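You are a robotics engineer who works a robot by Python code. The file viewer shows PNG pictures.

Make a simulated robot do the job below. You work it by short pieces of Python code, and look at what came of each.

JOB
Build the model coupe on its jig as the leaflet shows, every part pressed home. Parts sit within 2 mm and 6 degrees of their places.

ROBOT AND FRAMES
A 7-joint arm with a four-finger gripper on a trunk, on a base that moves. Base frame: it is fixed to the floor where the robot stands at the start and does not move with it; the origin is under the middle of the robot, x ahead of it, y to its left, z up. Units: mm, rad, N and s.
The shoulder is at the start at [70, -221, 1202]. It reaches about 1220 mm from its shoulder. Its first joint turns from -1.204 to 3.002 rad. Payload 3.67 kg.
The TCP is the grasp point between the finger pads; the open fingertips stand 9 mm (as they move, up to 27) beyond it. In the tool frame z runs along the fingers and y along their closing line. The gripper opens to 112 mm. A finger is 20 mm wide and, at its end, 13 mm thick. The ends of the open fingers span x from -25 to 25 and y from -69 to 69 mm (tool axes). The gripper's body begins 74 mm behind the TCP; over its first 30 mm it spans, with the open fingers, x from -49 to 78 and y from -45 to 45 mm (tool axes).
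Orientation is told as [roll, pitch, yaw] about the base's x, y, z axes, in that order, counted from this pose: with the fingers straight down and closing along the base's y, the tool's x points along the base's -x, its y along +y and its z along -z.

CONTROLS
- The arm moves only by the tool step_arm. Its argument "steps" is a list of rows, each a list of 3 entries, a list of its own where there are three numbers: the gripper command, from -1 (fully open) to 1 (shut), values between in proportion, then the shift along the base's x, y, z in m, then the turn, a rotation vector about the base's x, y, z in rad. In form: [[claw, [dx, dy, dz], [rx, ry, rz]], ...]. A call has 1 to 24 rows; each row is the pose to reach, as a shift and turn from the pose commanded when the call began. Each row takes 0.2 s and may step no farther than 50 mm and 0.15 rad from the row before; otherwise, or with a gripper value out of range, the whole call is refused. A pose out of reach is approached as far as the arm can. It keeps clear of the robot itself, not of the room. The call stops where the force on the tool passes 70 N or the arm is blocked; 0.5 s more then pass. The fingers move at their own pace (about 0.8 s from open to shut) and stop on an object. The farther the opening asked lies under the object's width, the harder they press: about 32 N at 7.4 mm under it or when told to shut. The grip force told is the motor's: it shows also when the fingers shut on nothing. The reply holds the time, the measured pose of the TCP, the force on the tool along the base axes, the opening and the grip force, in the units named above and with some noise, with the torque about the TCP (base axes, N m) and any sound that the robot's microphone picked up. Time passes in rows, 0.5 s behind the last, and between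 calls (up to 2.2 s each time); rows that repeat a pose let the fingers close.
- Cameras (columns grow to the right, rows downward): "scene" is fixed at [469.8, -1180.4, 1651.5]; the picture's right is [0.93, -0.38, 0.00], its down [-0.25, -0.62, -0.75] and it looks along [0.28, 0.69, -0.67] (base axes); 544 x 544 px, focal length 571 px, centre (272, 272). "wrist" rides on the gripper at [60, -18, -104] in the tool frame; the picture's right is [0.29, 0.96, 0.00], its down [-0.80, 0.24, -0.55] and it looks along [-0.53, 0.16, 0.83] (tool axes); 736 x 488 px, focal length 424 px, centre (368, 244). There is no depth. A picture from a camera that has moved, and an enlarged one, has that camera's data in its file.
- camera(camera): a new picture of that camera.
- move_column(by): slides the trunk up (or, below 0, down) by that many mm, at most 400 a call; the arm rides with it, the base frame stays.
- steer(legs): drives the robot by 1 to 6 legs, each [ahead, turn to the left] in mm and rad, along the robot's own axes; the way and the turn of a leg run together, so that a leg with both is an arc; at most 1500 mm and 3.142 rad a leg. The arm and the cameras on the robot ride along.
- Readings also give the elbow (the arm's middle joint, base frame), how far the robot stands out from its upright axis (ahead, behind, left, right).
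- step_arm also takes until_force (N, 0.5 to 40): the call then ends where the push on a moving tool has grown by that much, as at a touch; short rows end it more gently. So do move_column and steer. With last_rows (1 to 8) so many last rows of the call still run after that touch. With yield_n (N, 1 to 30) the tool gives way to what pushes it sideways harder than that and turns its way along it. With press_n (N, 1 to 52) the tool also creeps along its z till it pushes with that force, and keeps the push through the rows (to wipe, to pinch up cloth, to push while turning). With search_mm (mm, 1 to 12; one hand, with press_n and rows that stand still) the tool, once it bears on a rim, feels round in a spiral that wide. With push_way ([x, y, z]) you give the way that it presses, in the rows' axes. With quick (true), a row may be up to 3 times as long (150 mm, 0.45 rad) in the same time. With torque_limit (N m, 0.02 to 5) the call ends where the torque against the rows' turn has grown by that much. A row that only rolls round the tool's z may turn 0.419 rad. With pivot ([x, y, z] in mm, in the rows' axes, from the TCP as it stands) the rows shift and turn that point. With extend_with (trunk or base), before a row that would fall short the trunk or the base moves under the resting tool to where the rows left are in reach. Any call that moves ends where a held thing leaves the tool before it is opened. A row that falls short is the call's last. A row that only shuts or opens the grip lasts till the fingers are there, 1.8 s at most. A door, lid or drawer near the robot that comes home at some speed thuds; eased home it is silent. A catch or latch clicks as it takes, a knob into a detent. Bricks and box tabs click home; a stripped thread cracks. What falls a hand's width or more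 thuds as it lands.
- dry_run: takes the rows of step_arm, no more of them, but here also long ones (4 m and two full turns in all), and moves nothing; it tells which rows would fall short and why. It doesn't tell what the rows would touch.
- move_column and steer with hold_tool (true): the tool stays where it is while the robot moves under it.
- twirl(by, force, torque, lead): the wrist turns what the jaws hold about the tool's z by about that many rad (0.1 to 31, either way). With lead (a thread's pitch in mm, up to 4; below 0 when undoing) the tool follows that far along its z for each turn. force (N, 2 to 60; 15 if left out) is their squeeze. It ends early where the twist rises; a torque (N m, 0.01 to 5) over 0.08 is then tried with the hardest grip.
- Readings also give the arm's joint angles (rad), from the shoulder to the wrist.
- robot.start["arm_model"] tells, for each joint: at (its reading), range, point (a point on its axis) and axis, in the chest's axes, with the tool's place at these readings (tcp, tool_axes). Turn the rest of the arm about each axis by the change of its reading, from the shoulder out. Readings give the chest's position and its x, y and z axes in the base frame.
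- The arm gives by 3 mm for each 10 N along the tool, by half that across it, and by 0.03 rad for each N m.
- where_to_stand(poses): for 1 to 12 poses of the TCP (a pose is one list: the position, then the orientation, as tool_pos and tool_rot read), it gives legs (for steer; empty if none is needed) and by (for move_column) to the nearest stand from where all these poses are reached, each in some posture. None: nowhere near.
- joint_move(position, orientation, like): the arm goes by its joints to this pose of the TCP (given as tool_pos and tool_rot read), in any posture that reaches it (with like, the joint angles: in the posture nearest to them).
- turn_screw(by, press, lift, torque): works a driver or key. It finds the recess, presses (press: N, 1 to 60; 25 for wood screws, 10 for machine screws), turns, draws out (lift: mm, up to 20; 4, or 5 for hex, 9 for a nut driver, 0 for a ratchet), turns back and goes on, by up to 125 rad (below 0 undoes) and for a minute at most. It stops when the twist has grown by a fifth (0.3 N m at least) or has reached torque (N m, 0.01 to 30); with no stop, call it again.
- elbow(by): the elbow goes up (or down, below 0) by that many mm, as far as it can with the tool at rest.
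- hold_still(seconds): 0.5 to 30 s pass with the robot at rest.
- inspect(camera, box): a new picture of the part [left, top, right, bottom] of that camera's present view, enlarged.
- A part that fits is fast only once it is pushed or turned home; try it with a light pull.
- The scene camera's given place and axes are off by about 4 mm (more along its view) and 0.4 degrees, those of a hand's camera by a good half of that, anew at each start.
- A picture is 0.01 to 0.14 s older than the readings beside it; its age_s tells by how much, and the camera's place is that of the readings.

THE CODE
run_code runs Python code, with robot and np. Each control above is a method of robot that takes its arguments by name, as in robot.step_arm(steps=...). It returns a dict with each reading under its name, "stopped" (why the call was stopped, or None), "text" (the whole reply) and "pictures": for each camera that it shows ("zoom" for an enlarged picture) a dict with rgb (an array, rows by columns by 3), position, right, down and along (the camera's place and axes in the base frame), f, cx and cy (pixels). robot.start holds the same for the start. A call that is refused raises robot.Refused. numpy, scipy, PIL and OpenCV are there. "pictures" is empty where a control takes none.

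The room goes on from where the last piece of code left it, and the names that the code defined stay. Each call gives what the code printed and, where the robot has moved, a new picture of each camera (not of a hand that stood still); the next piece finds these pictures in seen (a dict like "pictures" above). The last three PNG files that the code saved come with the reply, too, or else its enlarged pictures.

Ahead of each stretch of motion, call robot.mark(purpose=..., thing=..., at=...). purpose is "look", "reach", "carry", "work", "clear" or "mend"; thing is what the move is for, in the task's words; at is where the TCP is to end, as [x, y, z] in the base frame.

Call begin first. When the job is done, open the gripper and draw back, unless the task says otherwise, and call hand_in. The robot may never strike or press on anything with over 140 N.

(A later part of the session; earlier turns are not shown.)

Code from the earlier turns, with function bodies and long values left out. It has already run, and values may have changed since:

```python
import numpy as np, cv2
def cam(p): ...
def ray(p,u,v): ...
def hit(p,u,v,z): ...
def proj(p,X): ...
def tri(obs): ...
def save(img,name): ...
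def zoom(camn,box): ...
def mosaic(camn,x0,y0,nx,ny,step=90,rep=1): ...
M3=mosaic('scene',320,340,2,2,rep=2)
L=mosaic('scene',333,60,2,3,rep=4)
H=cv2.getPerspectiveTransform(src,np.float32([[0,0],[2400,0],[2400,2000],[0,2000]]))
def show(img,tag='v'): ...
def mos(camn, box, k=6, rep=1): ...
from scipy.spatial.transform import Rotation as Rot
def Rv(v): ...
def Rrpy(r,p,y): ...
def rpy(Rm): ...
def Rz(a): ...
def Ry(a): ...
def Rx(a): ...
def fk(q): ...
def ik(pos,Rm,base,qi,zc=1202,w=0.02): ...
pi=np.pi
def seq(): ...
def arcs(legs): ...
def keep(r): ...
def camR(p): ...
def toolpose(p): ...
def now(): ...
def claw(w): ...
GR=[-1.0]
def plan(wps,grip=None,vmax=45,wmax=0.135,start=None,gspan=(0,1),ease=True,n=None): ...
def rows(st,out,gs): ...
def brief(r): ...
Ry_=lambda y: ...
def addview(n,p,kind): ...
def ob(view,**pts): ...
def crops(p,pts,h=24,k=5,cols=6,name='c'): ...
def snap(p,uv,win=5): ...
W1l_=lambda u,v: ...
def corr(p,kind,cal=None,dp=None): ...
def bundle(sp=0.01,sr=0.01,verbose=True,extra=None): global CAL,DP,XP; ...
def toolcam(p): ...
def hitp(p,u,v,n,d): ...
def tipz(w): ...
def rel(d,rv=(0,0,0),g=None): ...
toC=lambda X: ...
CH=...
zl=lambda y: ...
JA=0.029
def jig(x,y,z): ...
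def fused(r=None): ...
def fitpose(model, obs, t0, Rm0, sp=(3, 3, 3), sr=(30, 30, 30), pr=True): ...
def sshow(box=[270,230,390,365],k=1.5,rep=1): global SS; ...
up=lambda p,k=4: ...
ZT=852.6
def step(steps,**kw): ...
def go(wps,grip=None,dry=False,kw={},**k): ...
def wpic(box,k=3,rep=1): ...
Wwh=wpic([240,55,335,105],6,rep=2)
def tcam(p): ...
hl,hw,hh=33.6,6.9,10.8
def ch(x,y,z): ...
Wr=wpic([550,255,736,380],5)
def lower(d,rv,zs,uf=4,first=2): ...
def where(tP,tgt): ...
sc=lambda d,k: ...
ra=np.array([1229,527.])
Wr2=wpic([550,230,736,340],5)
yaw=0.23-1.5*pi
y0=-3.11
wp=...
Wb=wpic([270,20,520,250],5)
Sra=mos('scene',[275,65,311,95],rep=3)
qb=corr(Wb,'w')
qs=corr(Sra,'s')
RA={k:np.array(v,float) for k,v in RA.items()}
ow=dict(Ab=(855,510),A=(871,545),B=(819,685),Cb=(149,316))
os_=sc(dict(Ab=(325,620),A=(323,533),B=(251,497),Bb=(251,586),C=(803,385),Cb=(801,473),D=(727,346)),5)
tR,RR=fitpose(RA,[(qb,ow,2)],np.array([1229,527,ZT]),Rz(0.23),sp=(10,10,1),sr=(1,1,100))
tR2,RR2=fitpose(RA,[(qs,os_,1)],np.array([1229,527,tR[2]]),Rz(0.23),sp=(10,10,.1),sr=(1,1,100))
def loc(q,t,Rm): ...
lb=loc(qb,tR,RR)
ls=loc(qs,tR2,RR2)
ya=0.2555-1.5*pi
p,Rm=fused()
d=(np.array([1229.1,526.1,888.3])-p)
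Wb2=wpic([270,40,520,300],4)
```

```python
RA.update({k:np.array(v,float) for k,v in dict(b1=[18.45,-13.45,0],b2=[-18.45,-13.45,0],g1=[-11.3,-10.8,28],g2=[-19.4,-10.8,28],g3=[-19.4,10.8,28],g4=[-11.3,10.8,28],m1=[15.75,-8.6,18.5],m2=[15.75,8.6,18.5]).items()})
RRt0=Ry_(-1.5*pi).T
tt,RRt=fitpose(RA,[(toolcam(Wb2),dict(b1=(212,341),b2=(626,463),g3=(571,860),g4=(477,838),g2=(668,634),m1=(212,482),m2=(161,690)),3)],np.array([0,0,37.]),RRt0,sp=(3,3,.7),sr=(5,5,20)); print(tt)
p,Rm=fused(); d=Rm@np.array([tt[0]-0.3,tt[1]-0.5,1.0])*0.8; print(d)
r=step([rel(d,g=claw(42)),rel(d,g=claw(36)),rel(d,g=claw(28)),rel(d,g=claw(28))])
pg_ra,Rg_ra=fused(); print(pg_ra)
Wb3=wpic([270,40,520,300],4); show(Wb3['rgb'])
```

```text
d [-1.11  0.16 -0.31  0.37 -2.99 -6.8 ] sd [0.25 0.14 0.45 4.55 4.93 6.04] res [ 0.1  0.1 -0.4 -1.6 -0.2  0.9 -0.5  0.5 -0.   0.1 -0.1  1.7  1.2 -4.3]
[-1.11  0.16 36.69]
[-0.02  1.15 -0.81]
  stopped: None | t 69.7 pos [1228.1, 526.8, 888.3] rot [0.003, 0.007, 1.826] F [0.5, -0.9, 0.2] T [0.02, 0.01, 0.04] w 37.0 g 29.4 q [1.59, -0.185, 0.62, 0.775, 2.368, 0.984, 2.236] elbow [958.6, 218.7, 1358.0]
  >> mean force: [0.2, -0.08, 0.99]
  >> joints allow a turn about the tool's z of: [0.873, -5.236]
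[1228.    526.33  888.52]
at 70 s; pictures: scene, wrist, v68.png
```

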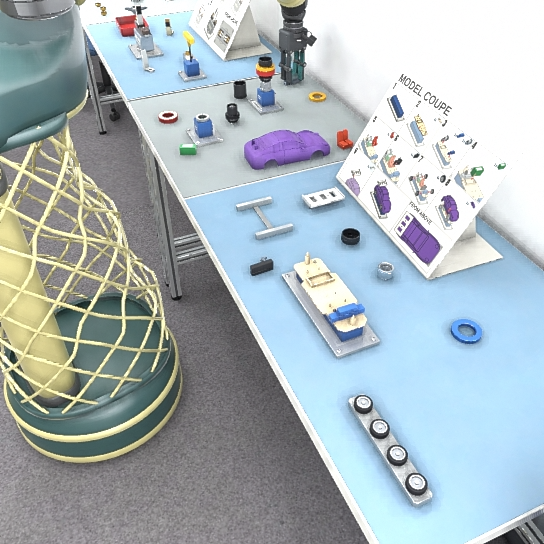

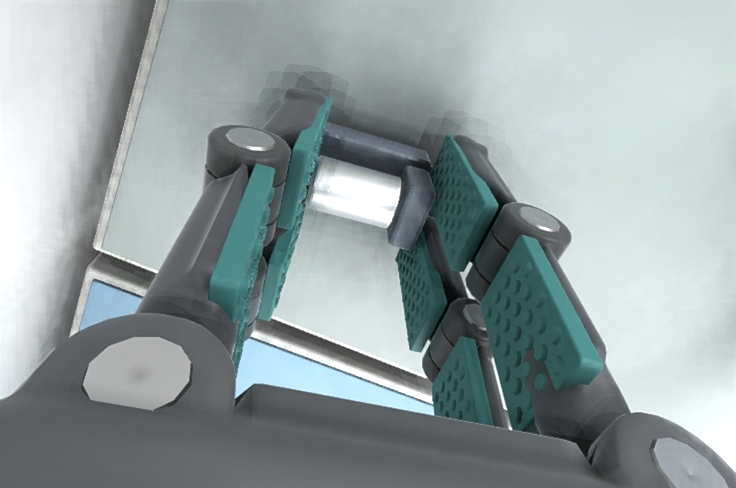

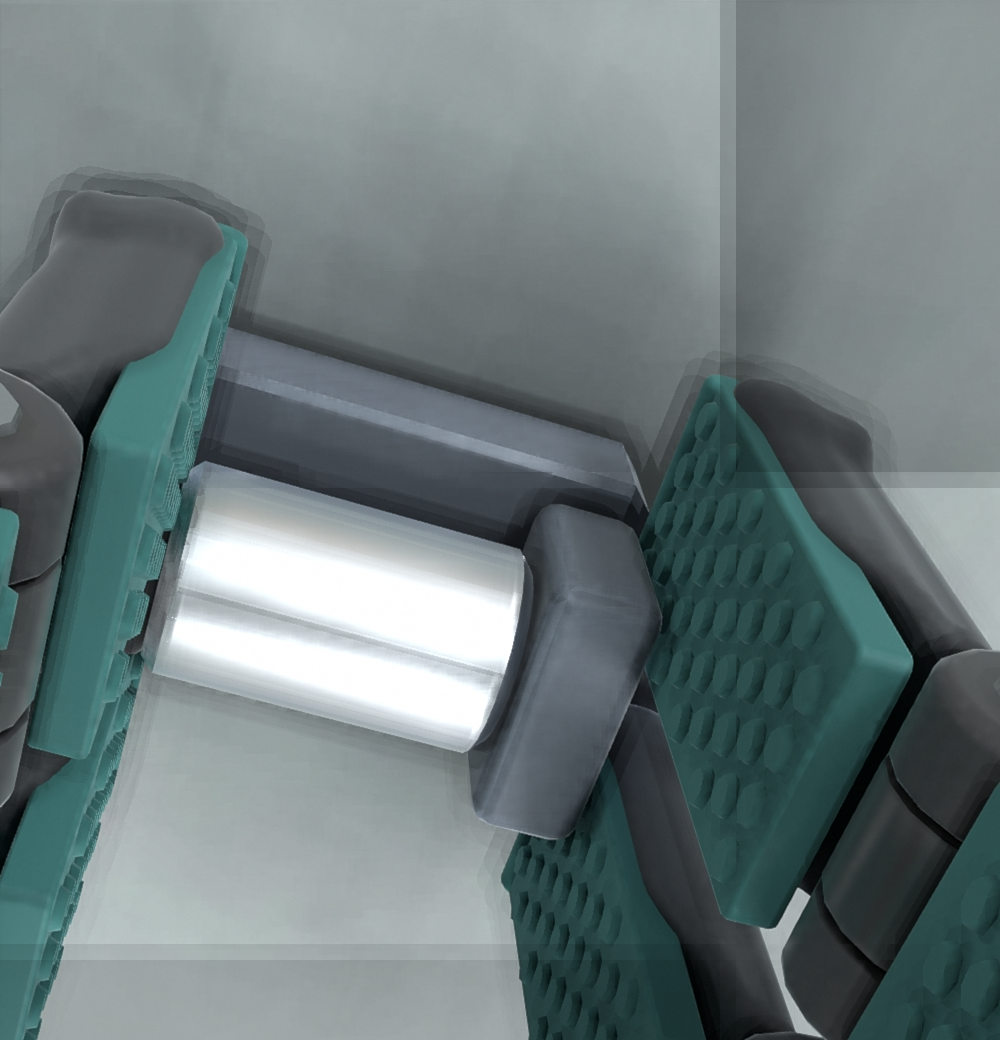

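```python
y0=ya; y1=-pi/2+JA; tRA=np.array([0.3,0.0,35.9])
Rp=Ry_(y1)
wp=[([1228,524,940],Ry_(y0)),([1212,480,1045],Ry_(y0+.1)),([1110,230,1085],Ry_(y0+(y1-y0)*.35)),([920,-250,1040],Ry_(y0+(y1-y0)*.85)),(ch(0,69,85),Rp),(ch(0,67.5,36+11),Rp)]
r=go(wp,dry=True)
if 'every row' in r['text']:
    robot.mark(purpose='carry',thing='rear axle',at=[*map(float,ch(0,67.5,36))])
    r=go(wp,vmax=46)
    Wp=wpic([230,0,560,390],3); show(Wp['rgb']); Sp=sshow([280,225,360,305],k=2.5,rep=2)
```

```text
32 rows: every row is in reach
  stopped: None | t 74.2 pos [1053.7, 90.6, 1082.0] rot [-0.004, 0.001, -2.991] F [0.0, 0.0, -0.5] T [-0.01, 0.0, -0.03] w 37.0 g 29.6 q [2.257, 0.681, 0.501, 2.059, 1.848, 0.845, 1.063] elbow [890.7, -242.4, 1612.9]
  >> joints allow a turn about the tool's z of: [2.618, -4.014]
  stopped: None | t 78.6 pos [865.3, -410.1, 940.6] rot [-0.002, -0.001, -1.54] F [-0.5, -0.3, -1.0] T [0.01, 0.02, 0.01] w 37.0 g 30.4 q [2.667, 0.918, -0.771, 2.035, 2.108, 0.225, -1.468] elbow [737.9, -395.1, 1627.9]
  >> joints allow a turn about the tool's z of: [5.061, -1.745]
  true [ 865.43 -409.96  941.66] [   -2.9    -1.2 -1539. ] mrad; err [0.22 1.06 0.06] [-1.25  2.91  2.8 ]
at 79 s; pictures: scene, wrist, v69.png, v70.png
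```

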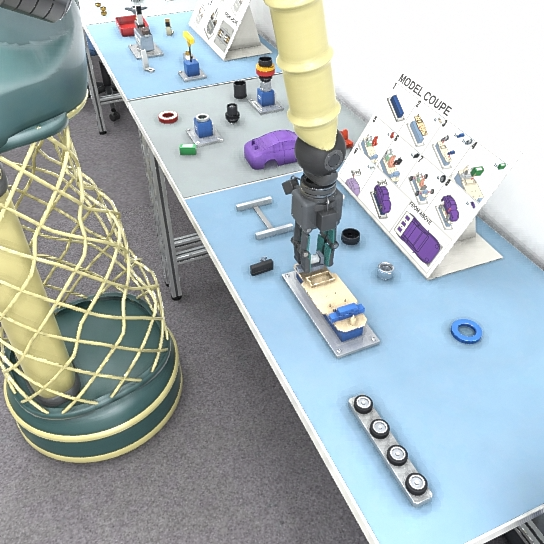

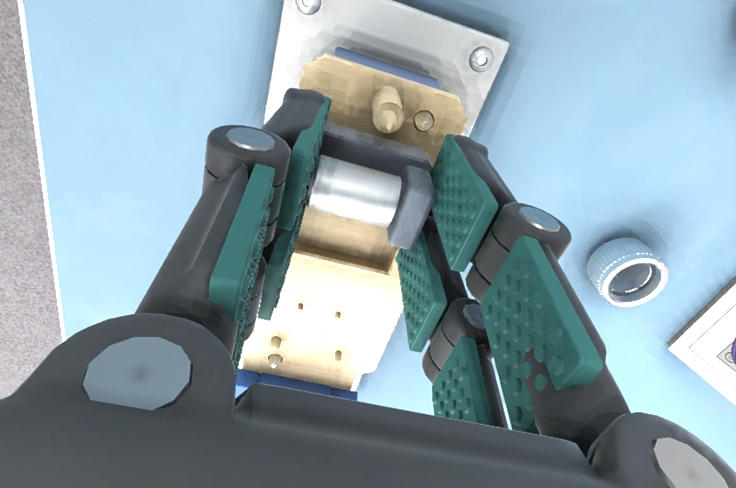

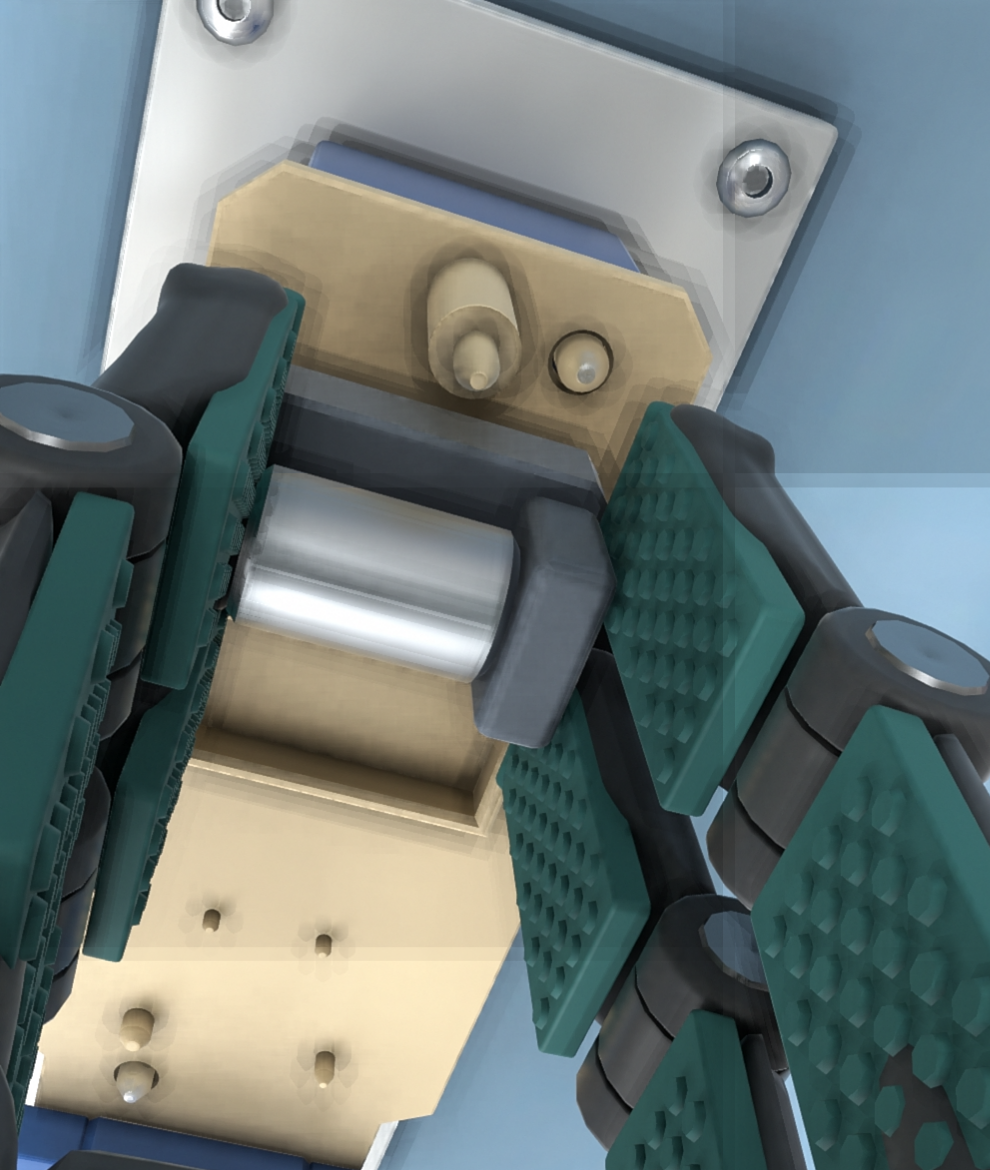

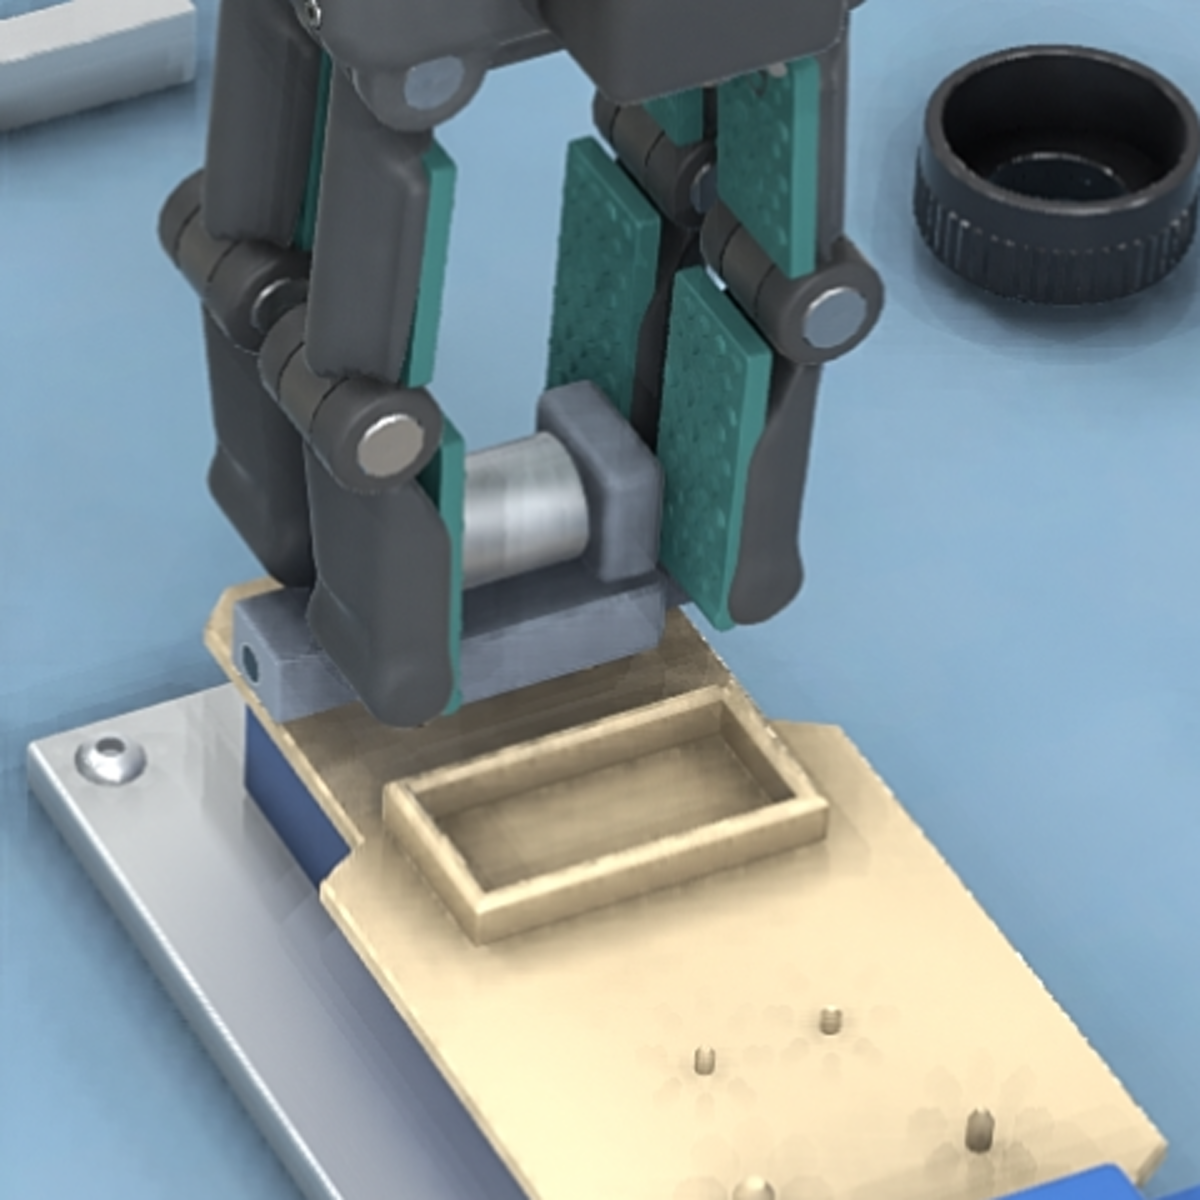

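```python
p,Rm=fused()
op=dict(seatR=(210,926),seatL=(322,951),dashR=(133,1045),dashL=(324,1083),holeF=(135,1079),n4=(431,1114),n3=(380,1122),trayFL=(483,836))
CH.update({k:np.array(v,float) for k,v in dict(r1=[-29.8,89.9,0],r2=[-20,100.05,0],r3=[20,100.05,0],r4=[29.8,89.9,0]).items()})
t0=Rm.T@(ch(0,0,0)-p); Rr0=Rm.T@Rz(JA); tc=toolcam(Wp)
tK,RK=fitpose(CH,[(tc,op,2)],t0,Rr0,sp=(5,5,1),sr=(2,2,10))
lc=loc(tc,tK,RK); print([hit(lc,*uv,0).round(1).tolist() for uv in ((217,207),(286,166),(683,297),(710,358),(581,362),(471,298))])
tt,RRt=fitpose(RA,[(toolcam(Wb3),dict(b2=(624,443),g3=(563,843),g4=(471,822),g2=(664,612),m1=(204,462),m2=(152,673)),3)],np.array([0,0,36.]),RRt0,sp=(3,3,.7),sr=(5,5,20)); print(tt)
print('wrist: part in chassis',RK.T@(tt-tK)-[0,67.5,0],Rot.from_matrix(RK.T@RRt@Rz(pi)).as_rotvec()*1000)
print('arm: ',Rz(-JA)@(p+Rm@tRA-ch(0,67.5,0)))
qs=corr(Sp,'s')
tJ,RJ=fitpose(CH,[(qs,sc(dict(n6=(320,884),n5=(838,727),trayFR=(476,911),trayFL=(828,800),trayRR=(383,786),trayRL=(727,680),seatR=(705,1050),seatL=(832,1011),dashL=(982,1113),n4=(1167,1142)),2.5),1)],ch(0,0,0),Rz(JA),sp=(3,3,.1),sr=(1,1,10))
RA['Db']=np.array([hl,hw,0]); RA['b3']=np.array([-18.45,13.45,0])
t1,R1=fitpose(RA,[(qs,sc(dict(C=(237,605),D=(279,661),Db=(278,724),Cb=(236,667),b3=(657,646)),2.5),1)],p+Rm@tRA,Rm@RRt,sp=(3,3,.4),sr=(2,2,10)); print('scene',RJ.T@(t1-tJ)-[0,67.5,0],Rot.from_matrix(RJ.T@R1@Rz(pi)).as_rotvec()*1000)
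```

```text
d [-1.06  0.4  -0.15  0.19 -0.57 -4.75] sd [0.6  0.19 0.58 1.96 1.96 4.11] res [-0.6  1.2 -0.3  1.  -0.2 -0.2 -0.8  0.1  0.8 -2.6  0.1 -0.3  0.3  0.3  0.7 -0.4]
[[-29.5, 95.0, 0.0], [-23.1, 101.3, 0.0], [24.4, 100.8, 0.0], [30.3, 95.1, 0.0], [15.7, 90.3, 0.0], [0.8, 93.6, 0.0]]
d [ 0.67 -0.91  0.11 -0.52 -2.96 -5.38] sd [0.29 0.17 0.48 4.69 4.99 6.94] res [-0.9 -1.3  0.8  1.2 -0.5  0.3  0.   0.6 -0.5  1.   1.1 -4.9]
[ 0.67 -0.91 36.11]
wrist: part in chassis [-0.84  2.73 10.83] [-3.56  2.24  3.43]
arm:  [ 0.15  1.31 11.15]
d [ 0.77  0.28  0.01 -0.14 -0.04  3.34] sd [0.14 0.18 0.1  0.98 0.99 2.95] res [ 1.  -0.3 -0.9 -0.7  0.6  0.8 -0.7  1.9  0.3 -0.9  0.3 -0.4  0.2  0.4 -0.3  0.   0.2 -0.1 -0.8 -0.1]
d [-1.3   0.18 -0.02 -0.34 -0.41  2.72] sd [0.28 0.5  0.39 2.01 1.99 7.35] res [-0.7 -1.7  1.2  1.1  0.7  0.9 -1.  -1.5 -0.1  0.7]
scene [-1.69  1.27 11.14] [-4.32  2.05  7.56]
at 79 s; pictures: none, as the robot has not moved
```

```python
r=lower([1.25,-1.6],[0.003,-0.002,-0.004],[1,2.5,4,5.5,7,8.5,10,11.5,13,14.5],uf=5)
tRA=np.array([0.5,-1.2,35.9])
where(tRA,ch(0,67.5,0)); Sp=sshow([280,225,360,305],k=2)
```

```text
stopped: stopped in row 9: the force on the tool changed by as much as was asked; the commanded pose now lies on the row's line, as far along as the tool got | t 80.8 pos [867.9, -412.2, 932.5] rot [0.0, -0.001, -1.54] F [0.0, -1.9, -1.0] T [-0.01, -0.04, -0.06] w 37.0 g 30.2 q [2.646, 0.93, -0.759, 2.025, 2.096, 0.216, -1.457] elbow [741.7, -394.8, 1619.9]
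  >> joints allow a turn about the tool's z of: [5.061, -1.745]
  >> heard: snap
  >> stopped in row 9: the force on the tool changed by as much as was asked; the commanded pose now lies on the row's line, as far along as the tool got
  part vs place [ 1.23 -0.52  2.32] tool rot [    0.1     -0.87 -1539.42]
at 81 s; pictures: scene, wrist, v71.png
```

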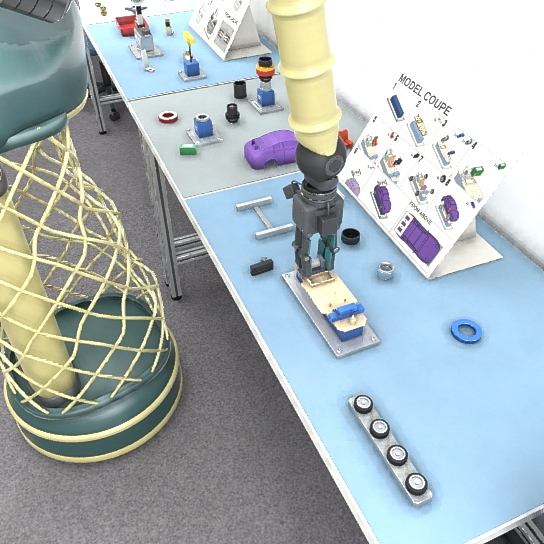

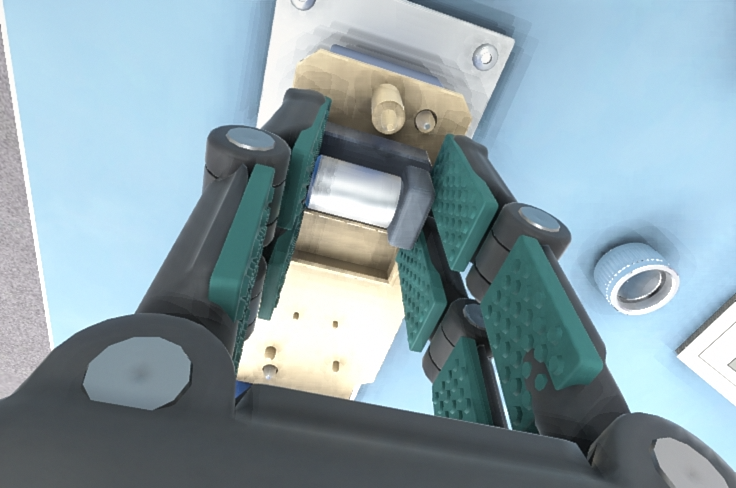

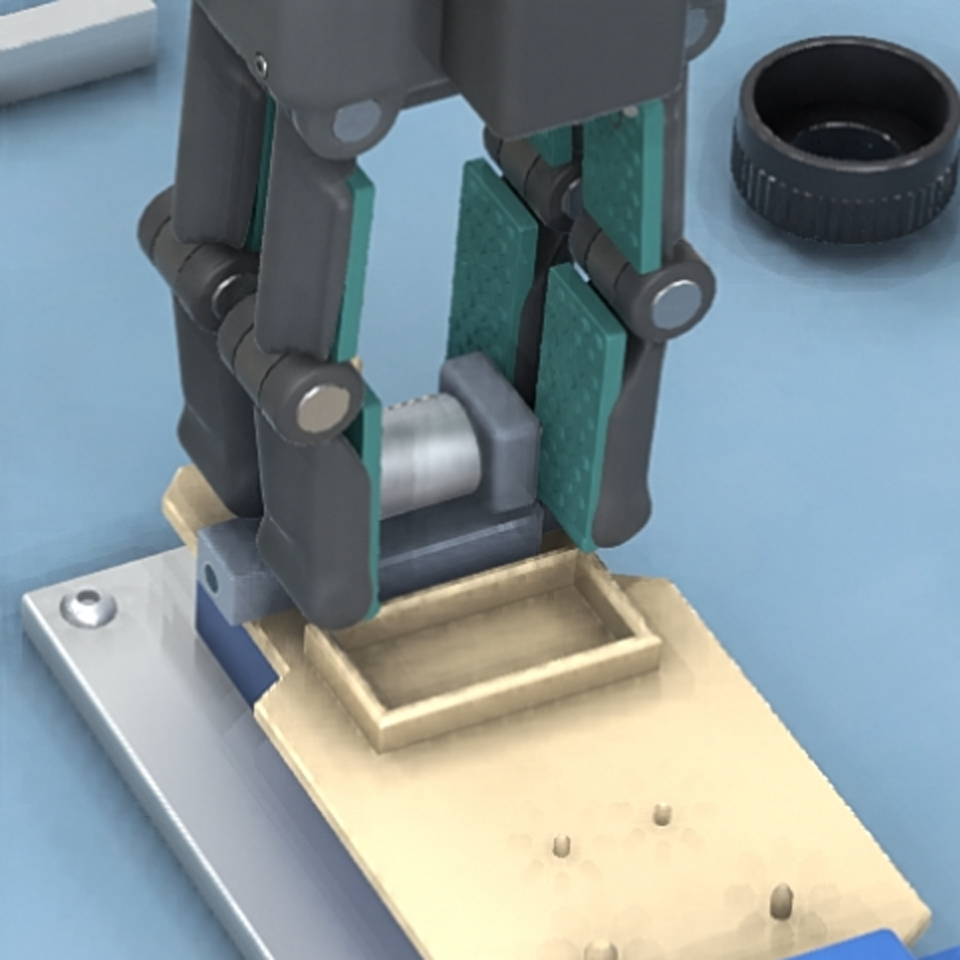

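```python
def presspull(tP,tgt,name,n=15,box=[280,225,360,305],wbox=[230,0,560,390],lift=1.8,rows_=6):
    robot.mark(purpose='work',thing=name,at=[*map(float,tgt+[0,0,tP[2]])])
    r=step([rel([0,0,0])]*rows_,press_n=n); where(tP,tgt); F=r['force'][2]
    a=mos('scene',box); wa=wpic(wbox,2)
    up_=F*0.5+lift
    r=step([rel([0,0,z]) for z in (up_*.4,up_*.8,up_,up_)]); where(tP,tgt)
    b=mos('scene',box); wb=wpic(wbox,2)
    show(np.hstack([up(a,2),up(b,2)])); show(np.hstack([wa['rgb'],wb['rgb']]))
    return a,wa,b,wb
PP=presspull(tRA,ch(0,67.5,0),'rear axle')
```

```text
stopped: None | t 82.2 pos [867.8, -412.2, 932.4] rot [0.001, -0.002, -1.54] F [1.4, -1.0, 15.1] T [0.01, -0.04, 0.01] w 37.0 g 29.5 q [2.648, 0.935, -0.759, 2.021, 2.093, 0.216, -1.456] elbow [741.6, -397.9, 1618.8]
  >> mean force: [0.49, -1.95, 12.51]
  >> joints allow a turn about the tool's z of: [5.061, -1.745]
  part vs place [ 0.82 -0.08  1.33] tool rot [    0.94    -1.33 -1540.14]
  stopped: None | t 83.3 pos [866.5, -412.2, 936.3] rot [-0.002, -0.001, -1.54] F [1.5, -2.0, -1.8] T [0.0, -0.05, -0.02] w 37.0 g 29.3 q [2.662, 0.929, -0.766, 2.028, 2.093, 0.223, -1.454] elbow [740.4, -397.4, 1623.0]
  >> joints allow a turn about the tool's z of: [5.061, -1.745]
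  part vs place [-0.23 -0.43  6.04] tool rot [   -0.75    -0.22 -1539.32]
at 83 s; pictures: scene, wrist, v72.png, v73.png
```

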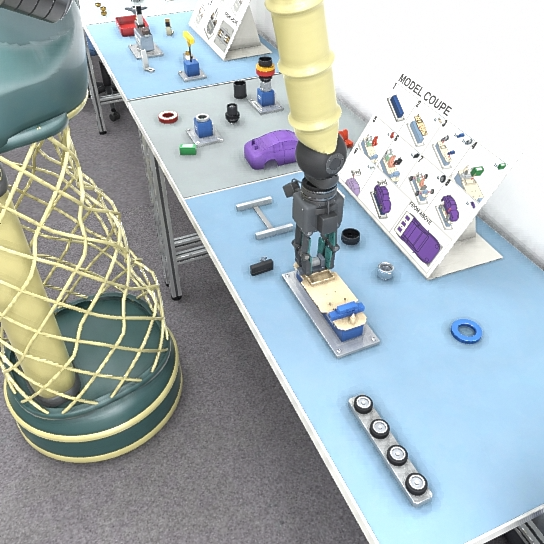

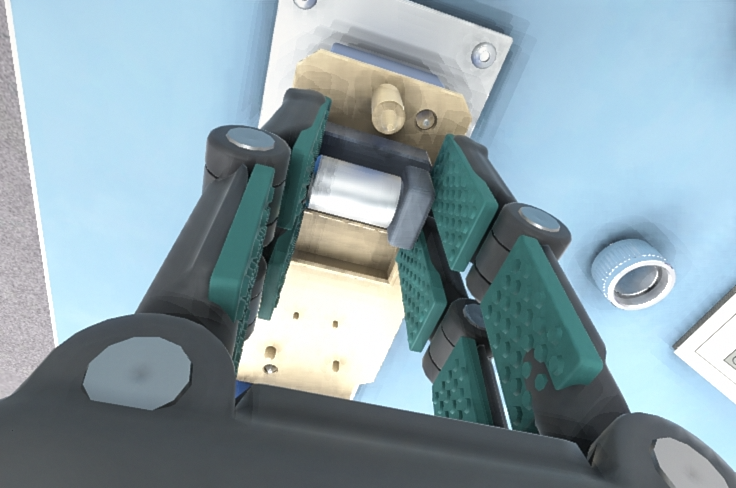

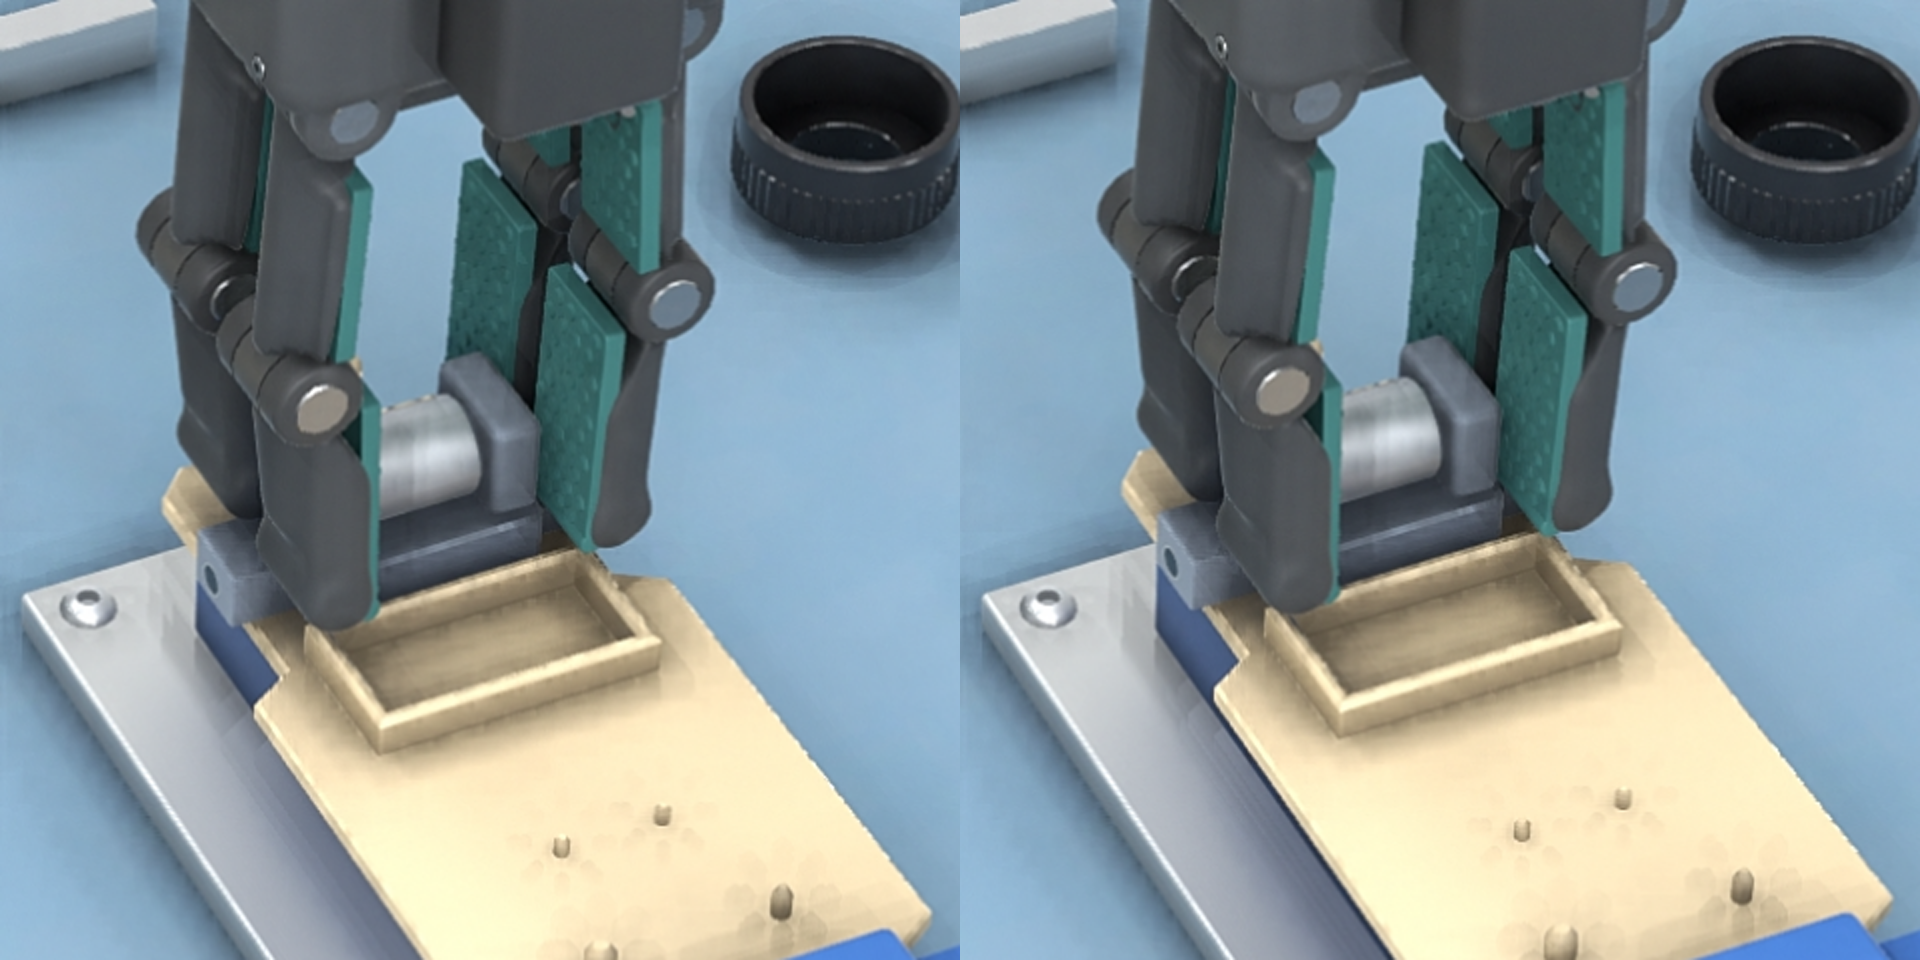

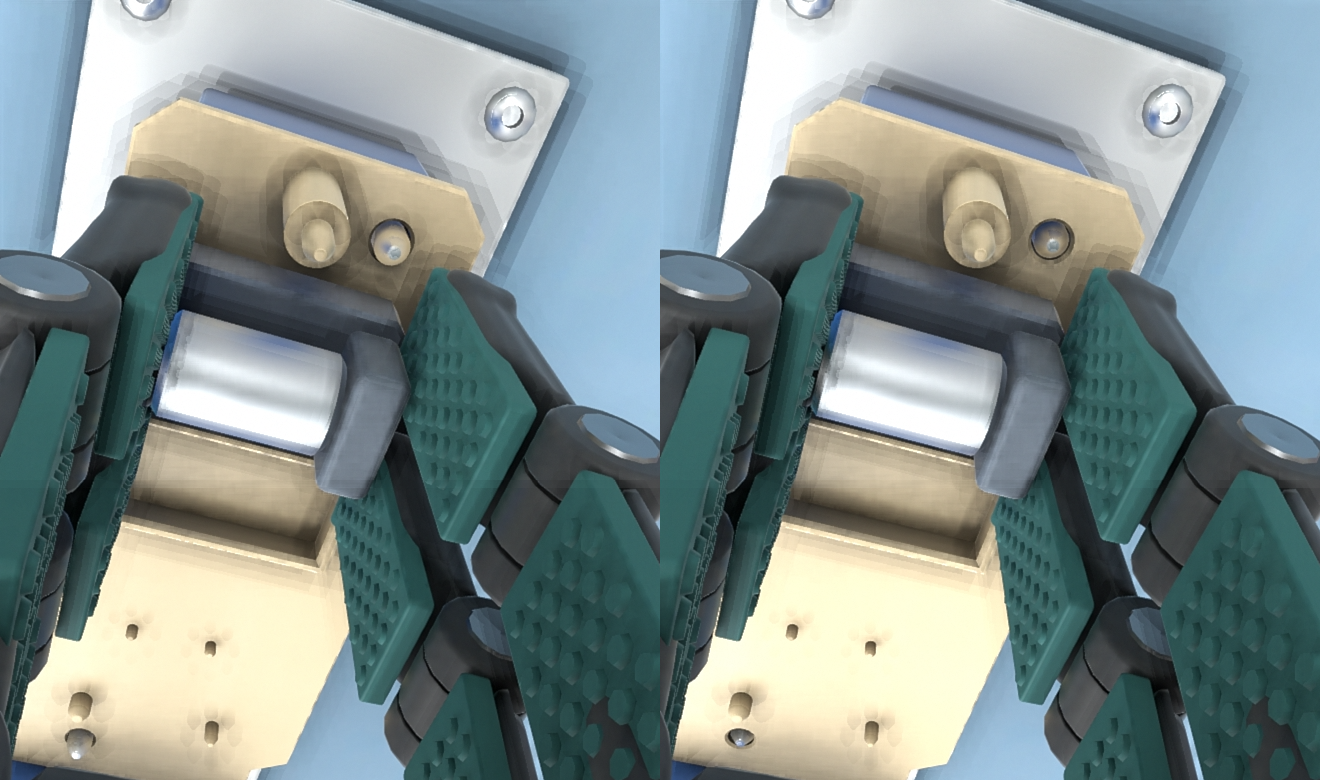

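```python
Wrear=PP[1]
robot.mark(purpose='clear',thing='rear axle',at=[866,-405,990])
g=GR[0]
r=step([rel([0.4,0,-3]),rel([0.4,0,-5]),rel([0.4,0,-5],g=claw(38)),rel([0.4,0,-4.5],g=claw(47)),rel([0.4,0,2],g=claw(50)),rel([0.4,1,22],g=claw(52)),rel([0,8,52],g=claw(56))])
Sb=mos('scene',[172,135,204,165],rep=2); q=corr(Sb,'s'); print(hit(q,198/4,484/4,ZT),hit(q,578/4,477/4,ZT)); 
yb=-0.36-pi/2
wp=[([860,-200,1000],Ry_(-1.65)),([800,130,965],Ry_(yb)),([777,204,935],Ry_(yb))]
r=go(wp,dry=True)
Sp=sshow([280,225,385,345],k=1.6); show(up(Sb,3))
```

```text
stopped: None | t 85.4 pos [866.5, -404.4, 989.8] rot [-0.005, 0.002, -1.54] F [0.6, 0.8, -1.4] T [0.01, 0.05, -0.04] w 55.6 g 0.0 q [2.808, 0.88, -0.827, 2.08, 2.131, 0.304, -1.496] elbow [702.7, -390.3, 1663.5]
  >> joints allow a turn about the tool's z of: [5.061, -1.571]
[753.72 204.76 852.6 ] [794.31 189.71 852.6 ]
15 rows: would fall short: row 14, 15 (row 14: the arm would meet the robot's body; short by 34.0 mm and 0.0 rad; another posture of the arm reaches the last pose; with extend_with the robot looks for a place from which the rows are in reach)
at 85 s; pictures: scene, wrist, v74.png, v75.png
```

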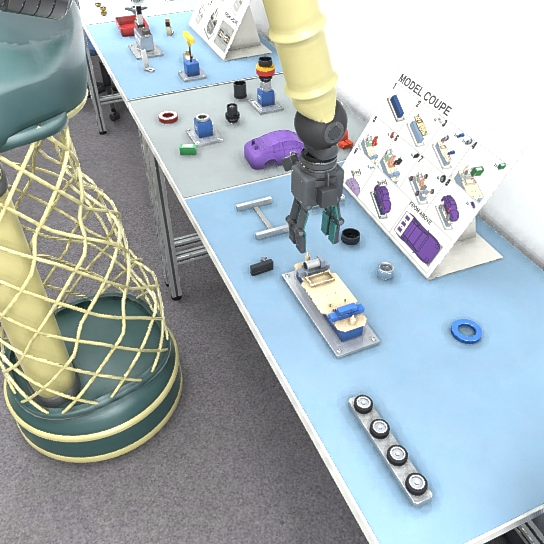

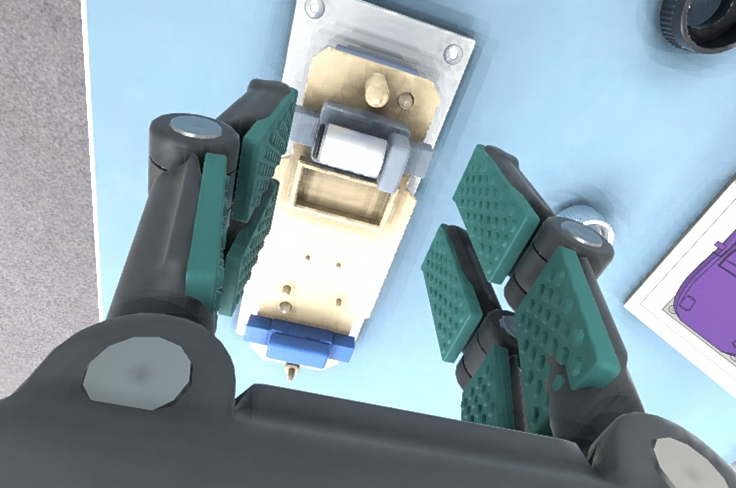

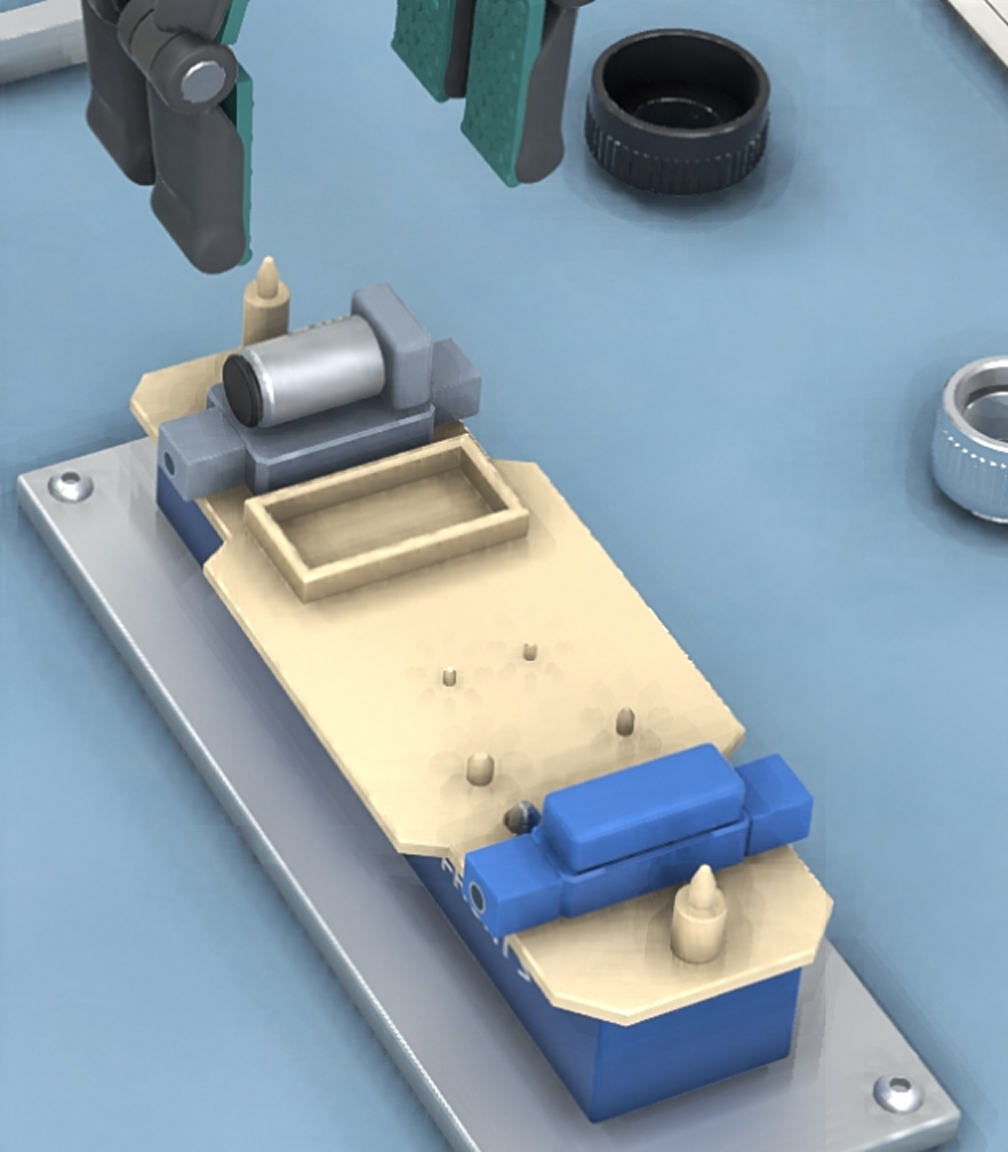

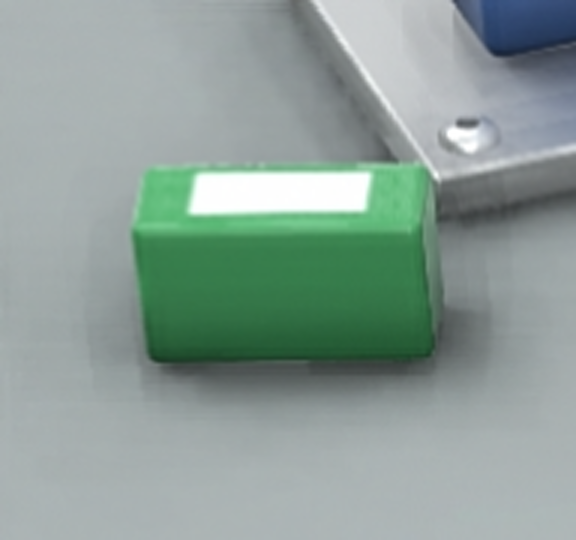

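```python
Wch=wpic([230,0,560,390],3); Sch=Sp
for nm,wp in {'low':[([860,-200,990],Ry_(-1.65)),([830,130,935],Ry_(yb)),([777,204,915],Ry_(yb)),([777,204,890],Ry_(yb))],
 'wide':[([900,-200,1000],Ry_(-1.65)),([880,130,965],Ry_(yb)),([777,204,930],Ry_(yb)),([777,204,890],Ry_(yb))],
 'other':[([860,-200,1000],Ry_(-0.6)),([820,130,965],Ry_(yb+pi-.2)),([777,204,930],Ry_(yb+pi)),([777,204,890],Ry_(yb+pi))]}.items():
    print(nm,end=' '); go(wp,dry=True)
```

```text
low 18 rows: would fall short: row 16, 17, 18 (row 16: the arm would meet the robot's body; short by 30.0 mm and 0.0 rad; another posture of the arm reaches the last pose; with extend_with the robot looks for a place from which the rows are in reach)
wide 20 rows: would fall short: row 17, 18, 19, 20 (row 17: the arm would meet the robot's body; short by 11.0 mm and 0.0 rad; another posture of the arm reaches the last pose; with extend_with the robot looks for a place from which the rows are in reach)
other 23 rows: every row is in reach
at 85 s; pictures: scene, wrist, 735_zoom.png, 736_zoom.png, 737_zoom.png
```

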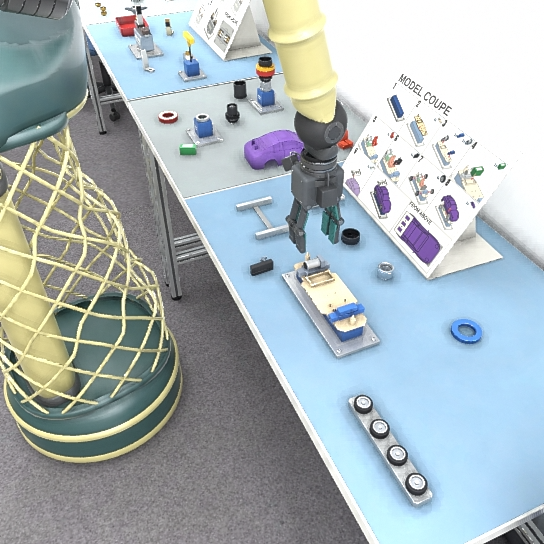

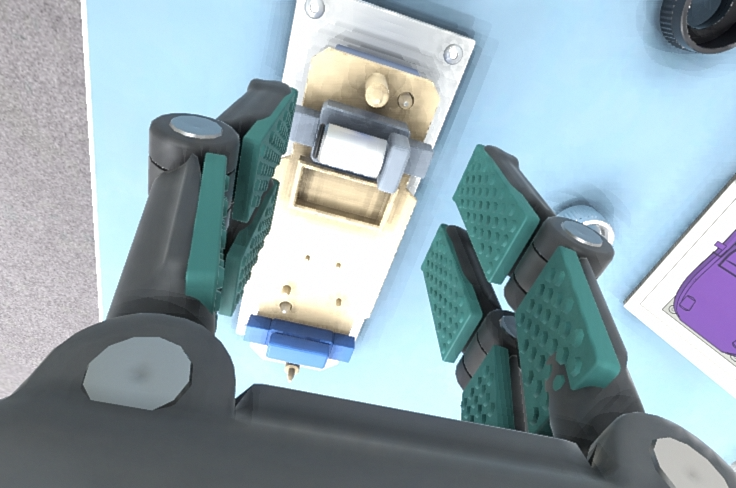

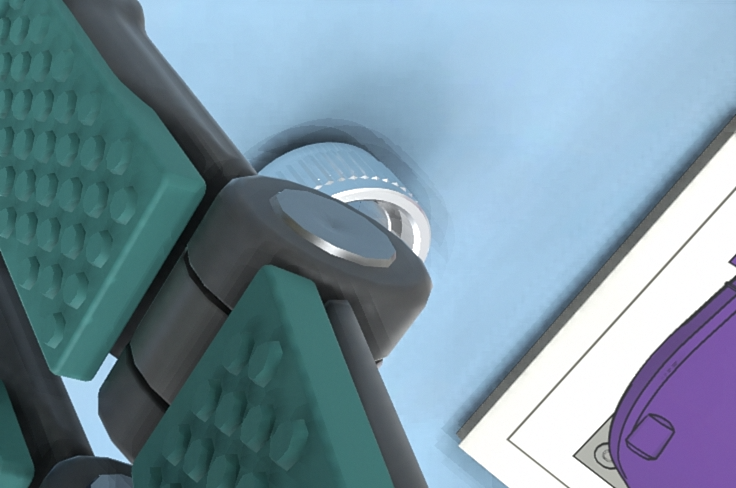

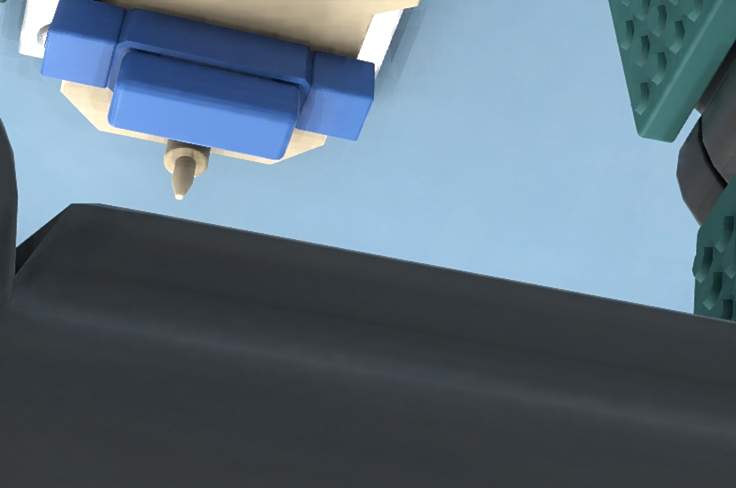

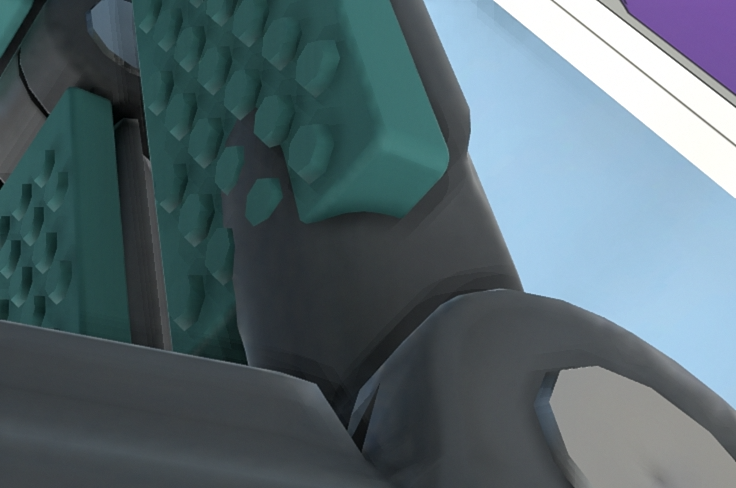

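```python
qr_=corr(Wr,'w'); q3=corr(M3,'s'); qw=corr(Wwh,'w')
print('hub1',tri([(qr_,393,360),(q3,261.5,373.5)])); print('hub2',tri([(qr_,763,452),(q3,360,521)]))
show(up(Wwh,2)); show(Wr2['rgb'])
Hs=np.array([[2.5,0,-1230*2.5],[0,2.5,-820*2.5],[0,0,1]])@H
show(cv2.warpPerspective(L['rgb'],Hs,(1500,1450),flags=cv2.INTER_CUBIC))
```

```text
hub1 (array([ 814.53, -715.64,  877.58]), [array([-2.2,  0.9]), array([0.9, 0.1])])
hub2 (array([ 815.95, -765.64,  877.41]), [array([-1.3,  0.4]), array([0.5, 0. ])])
at 85 s; pictures: v76.png, v77.png, v78.png
```

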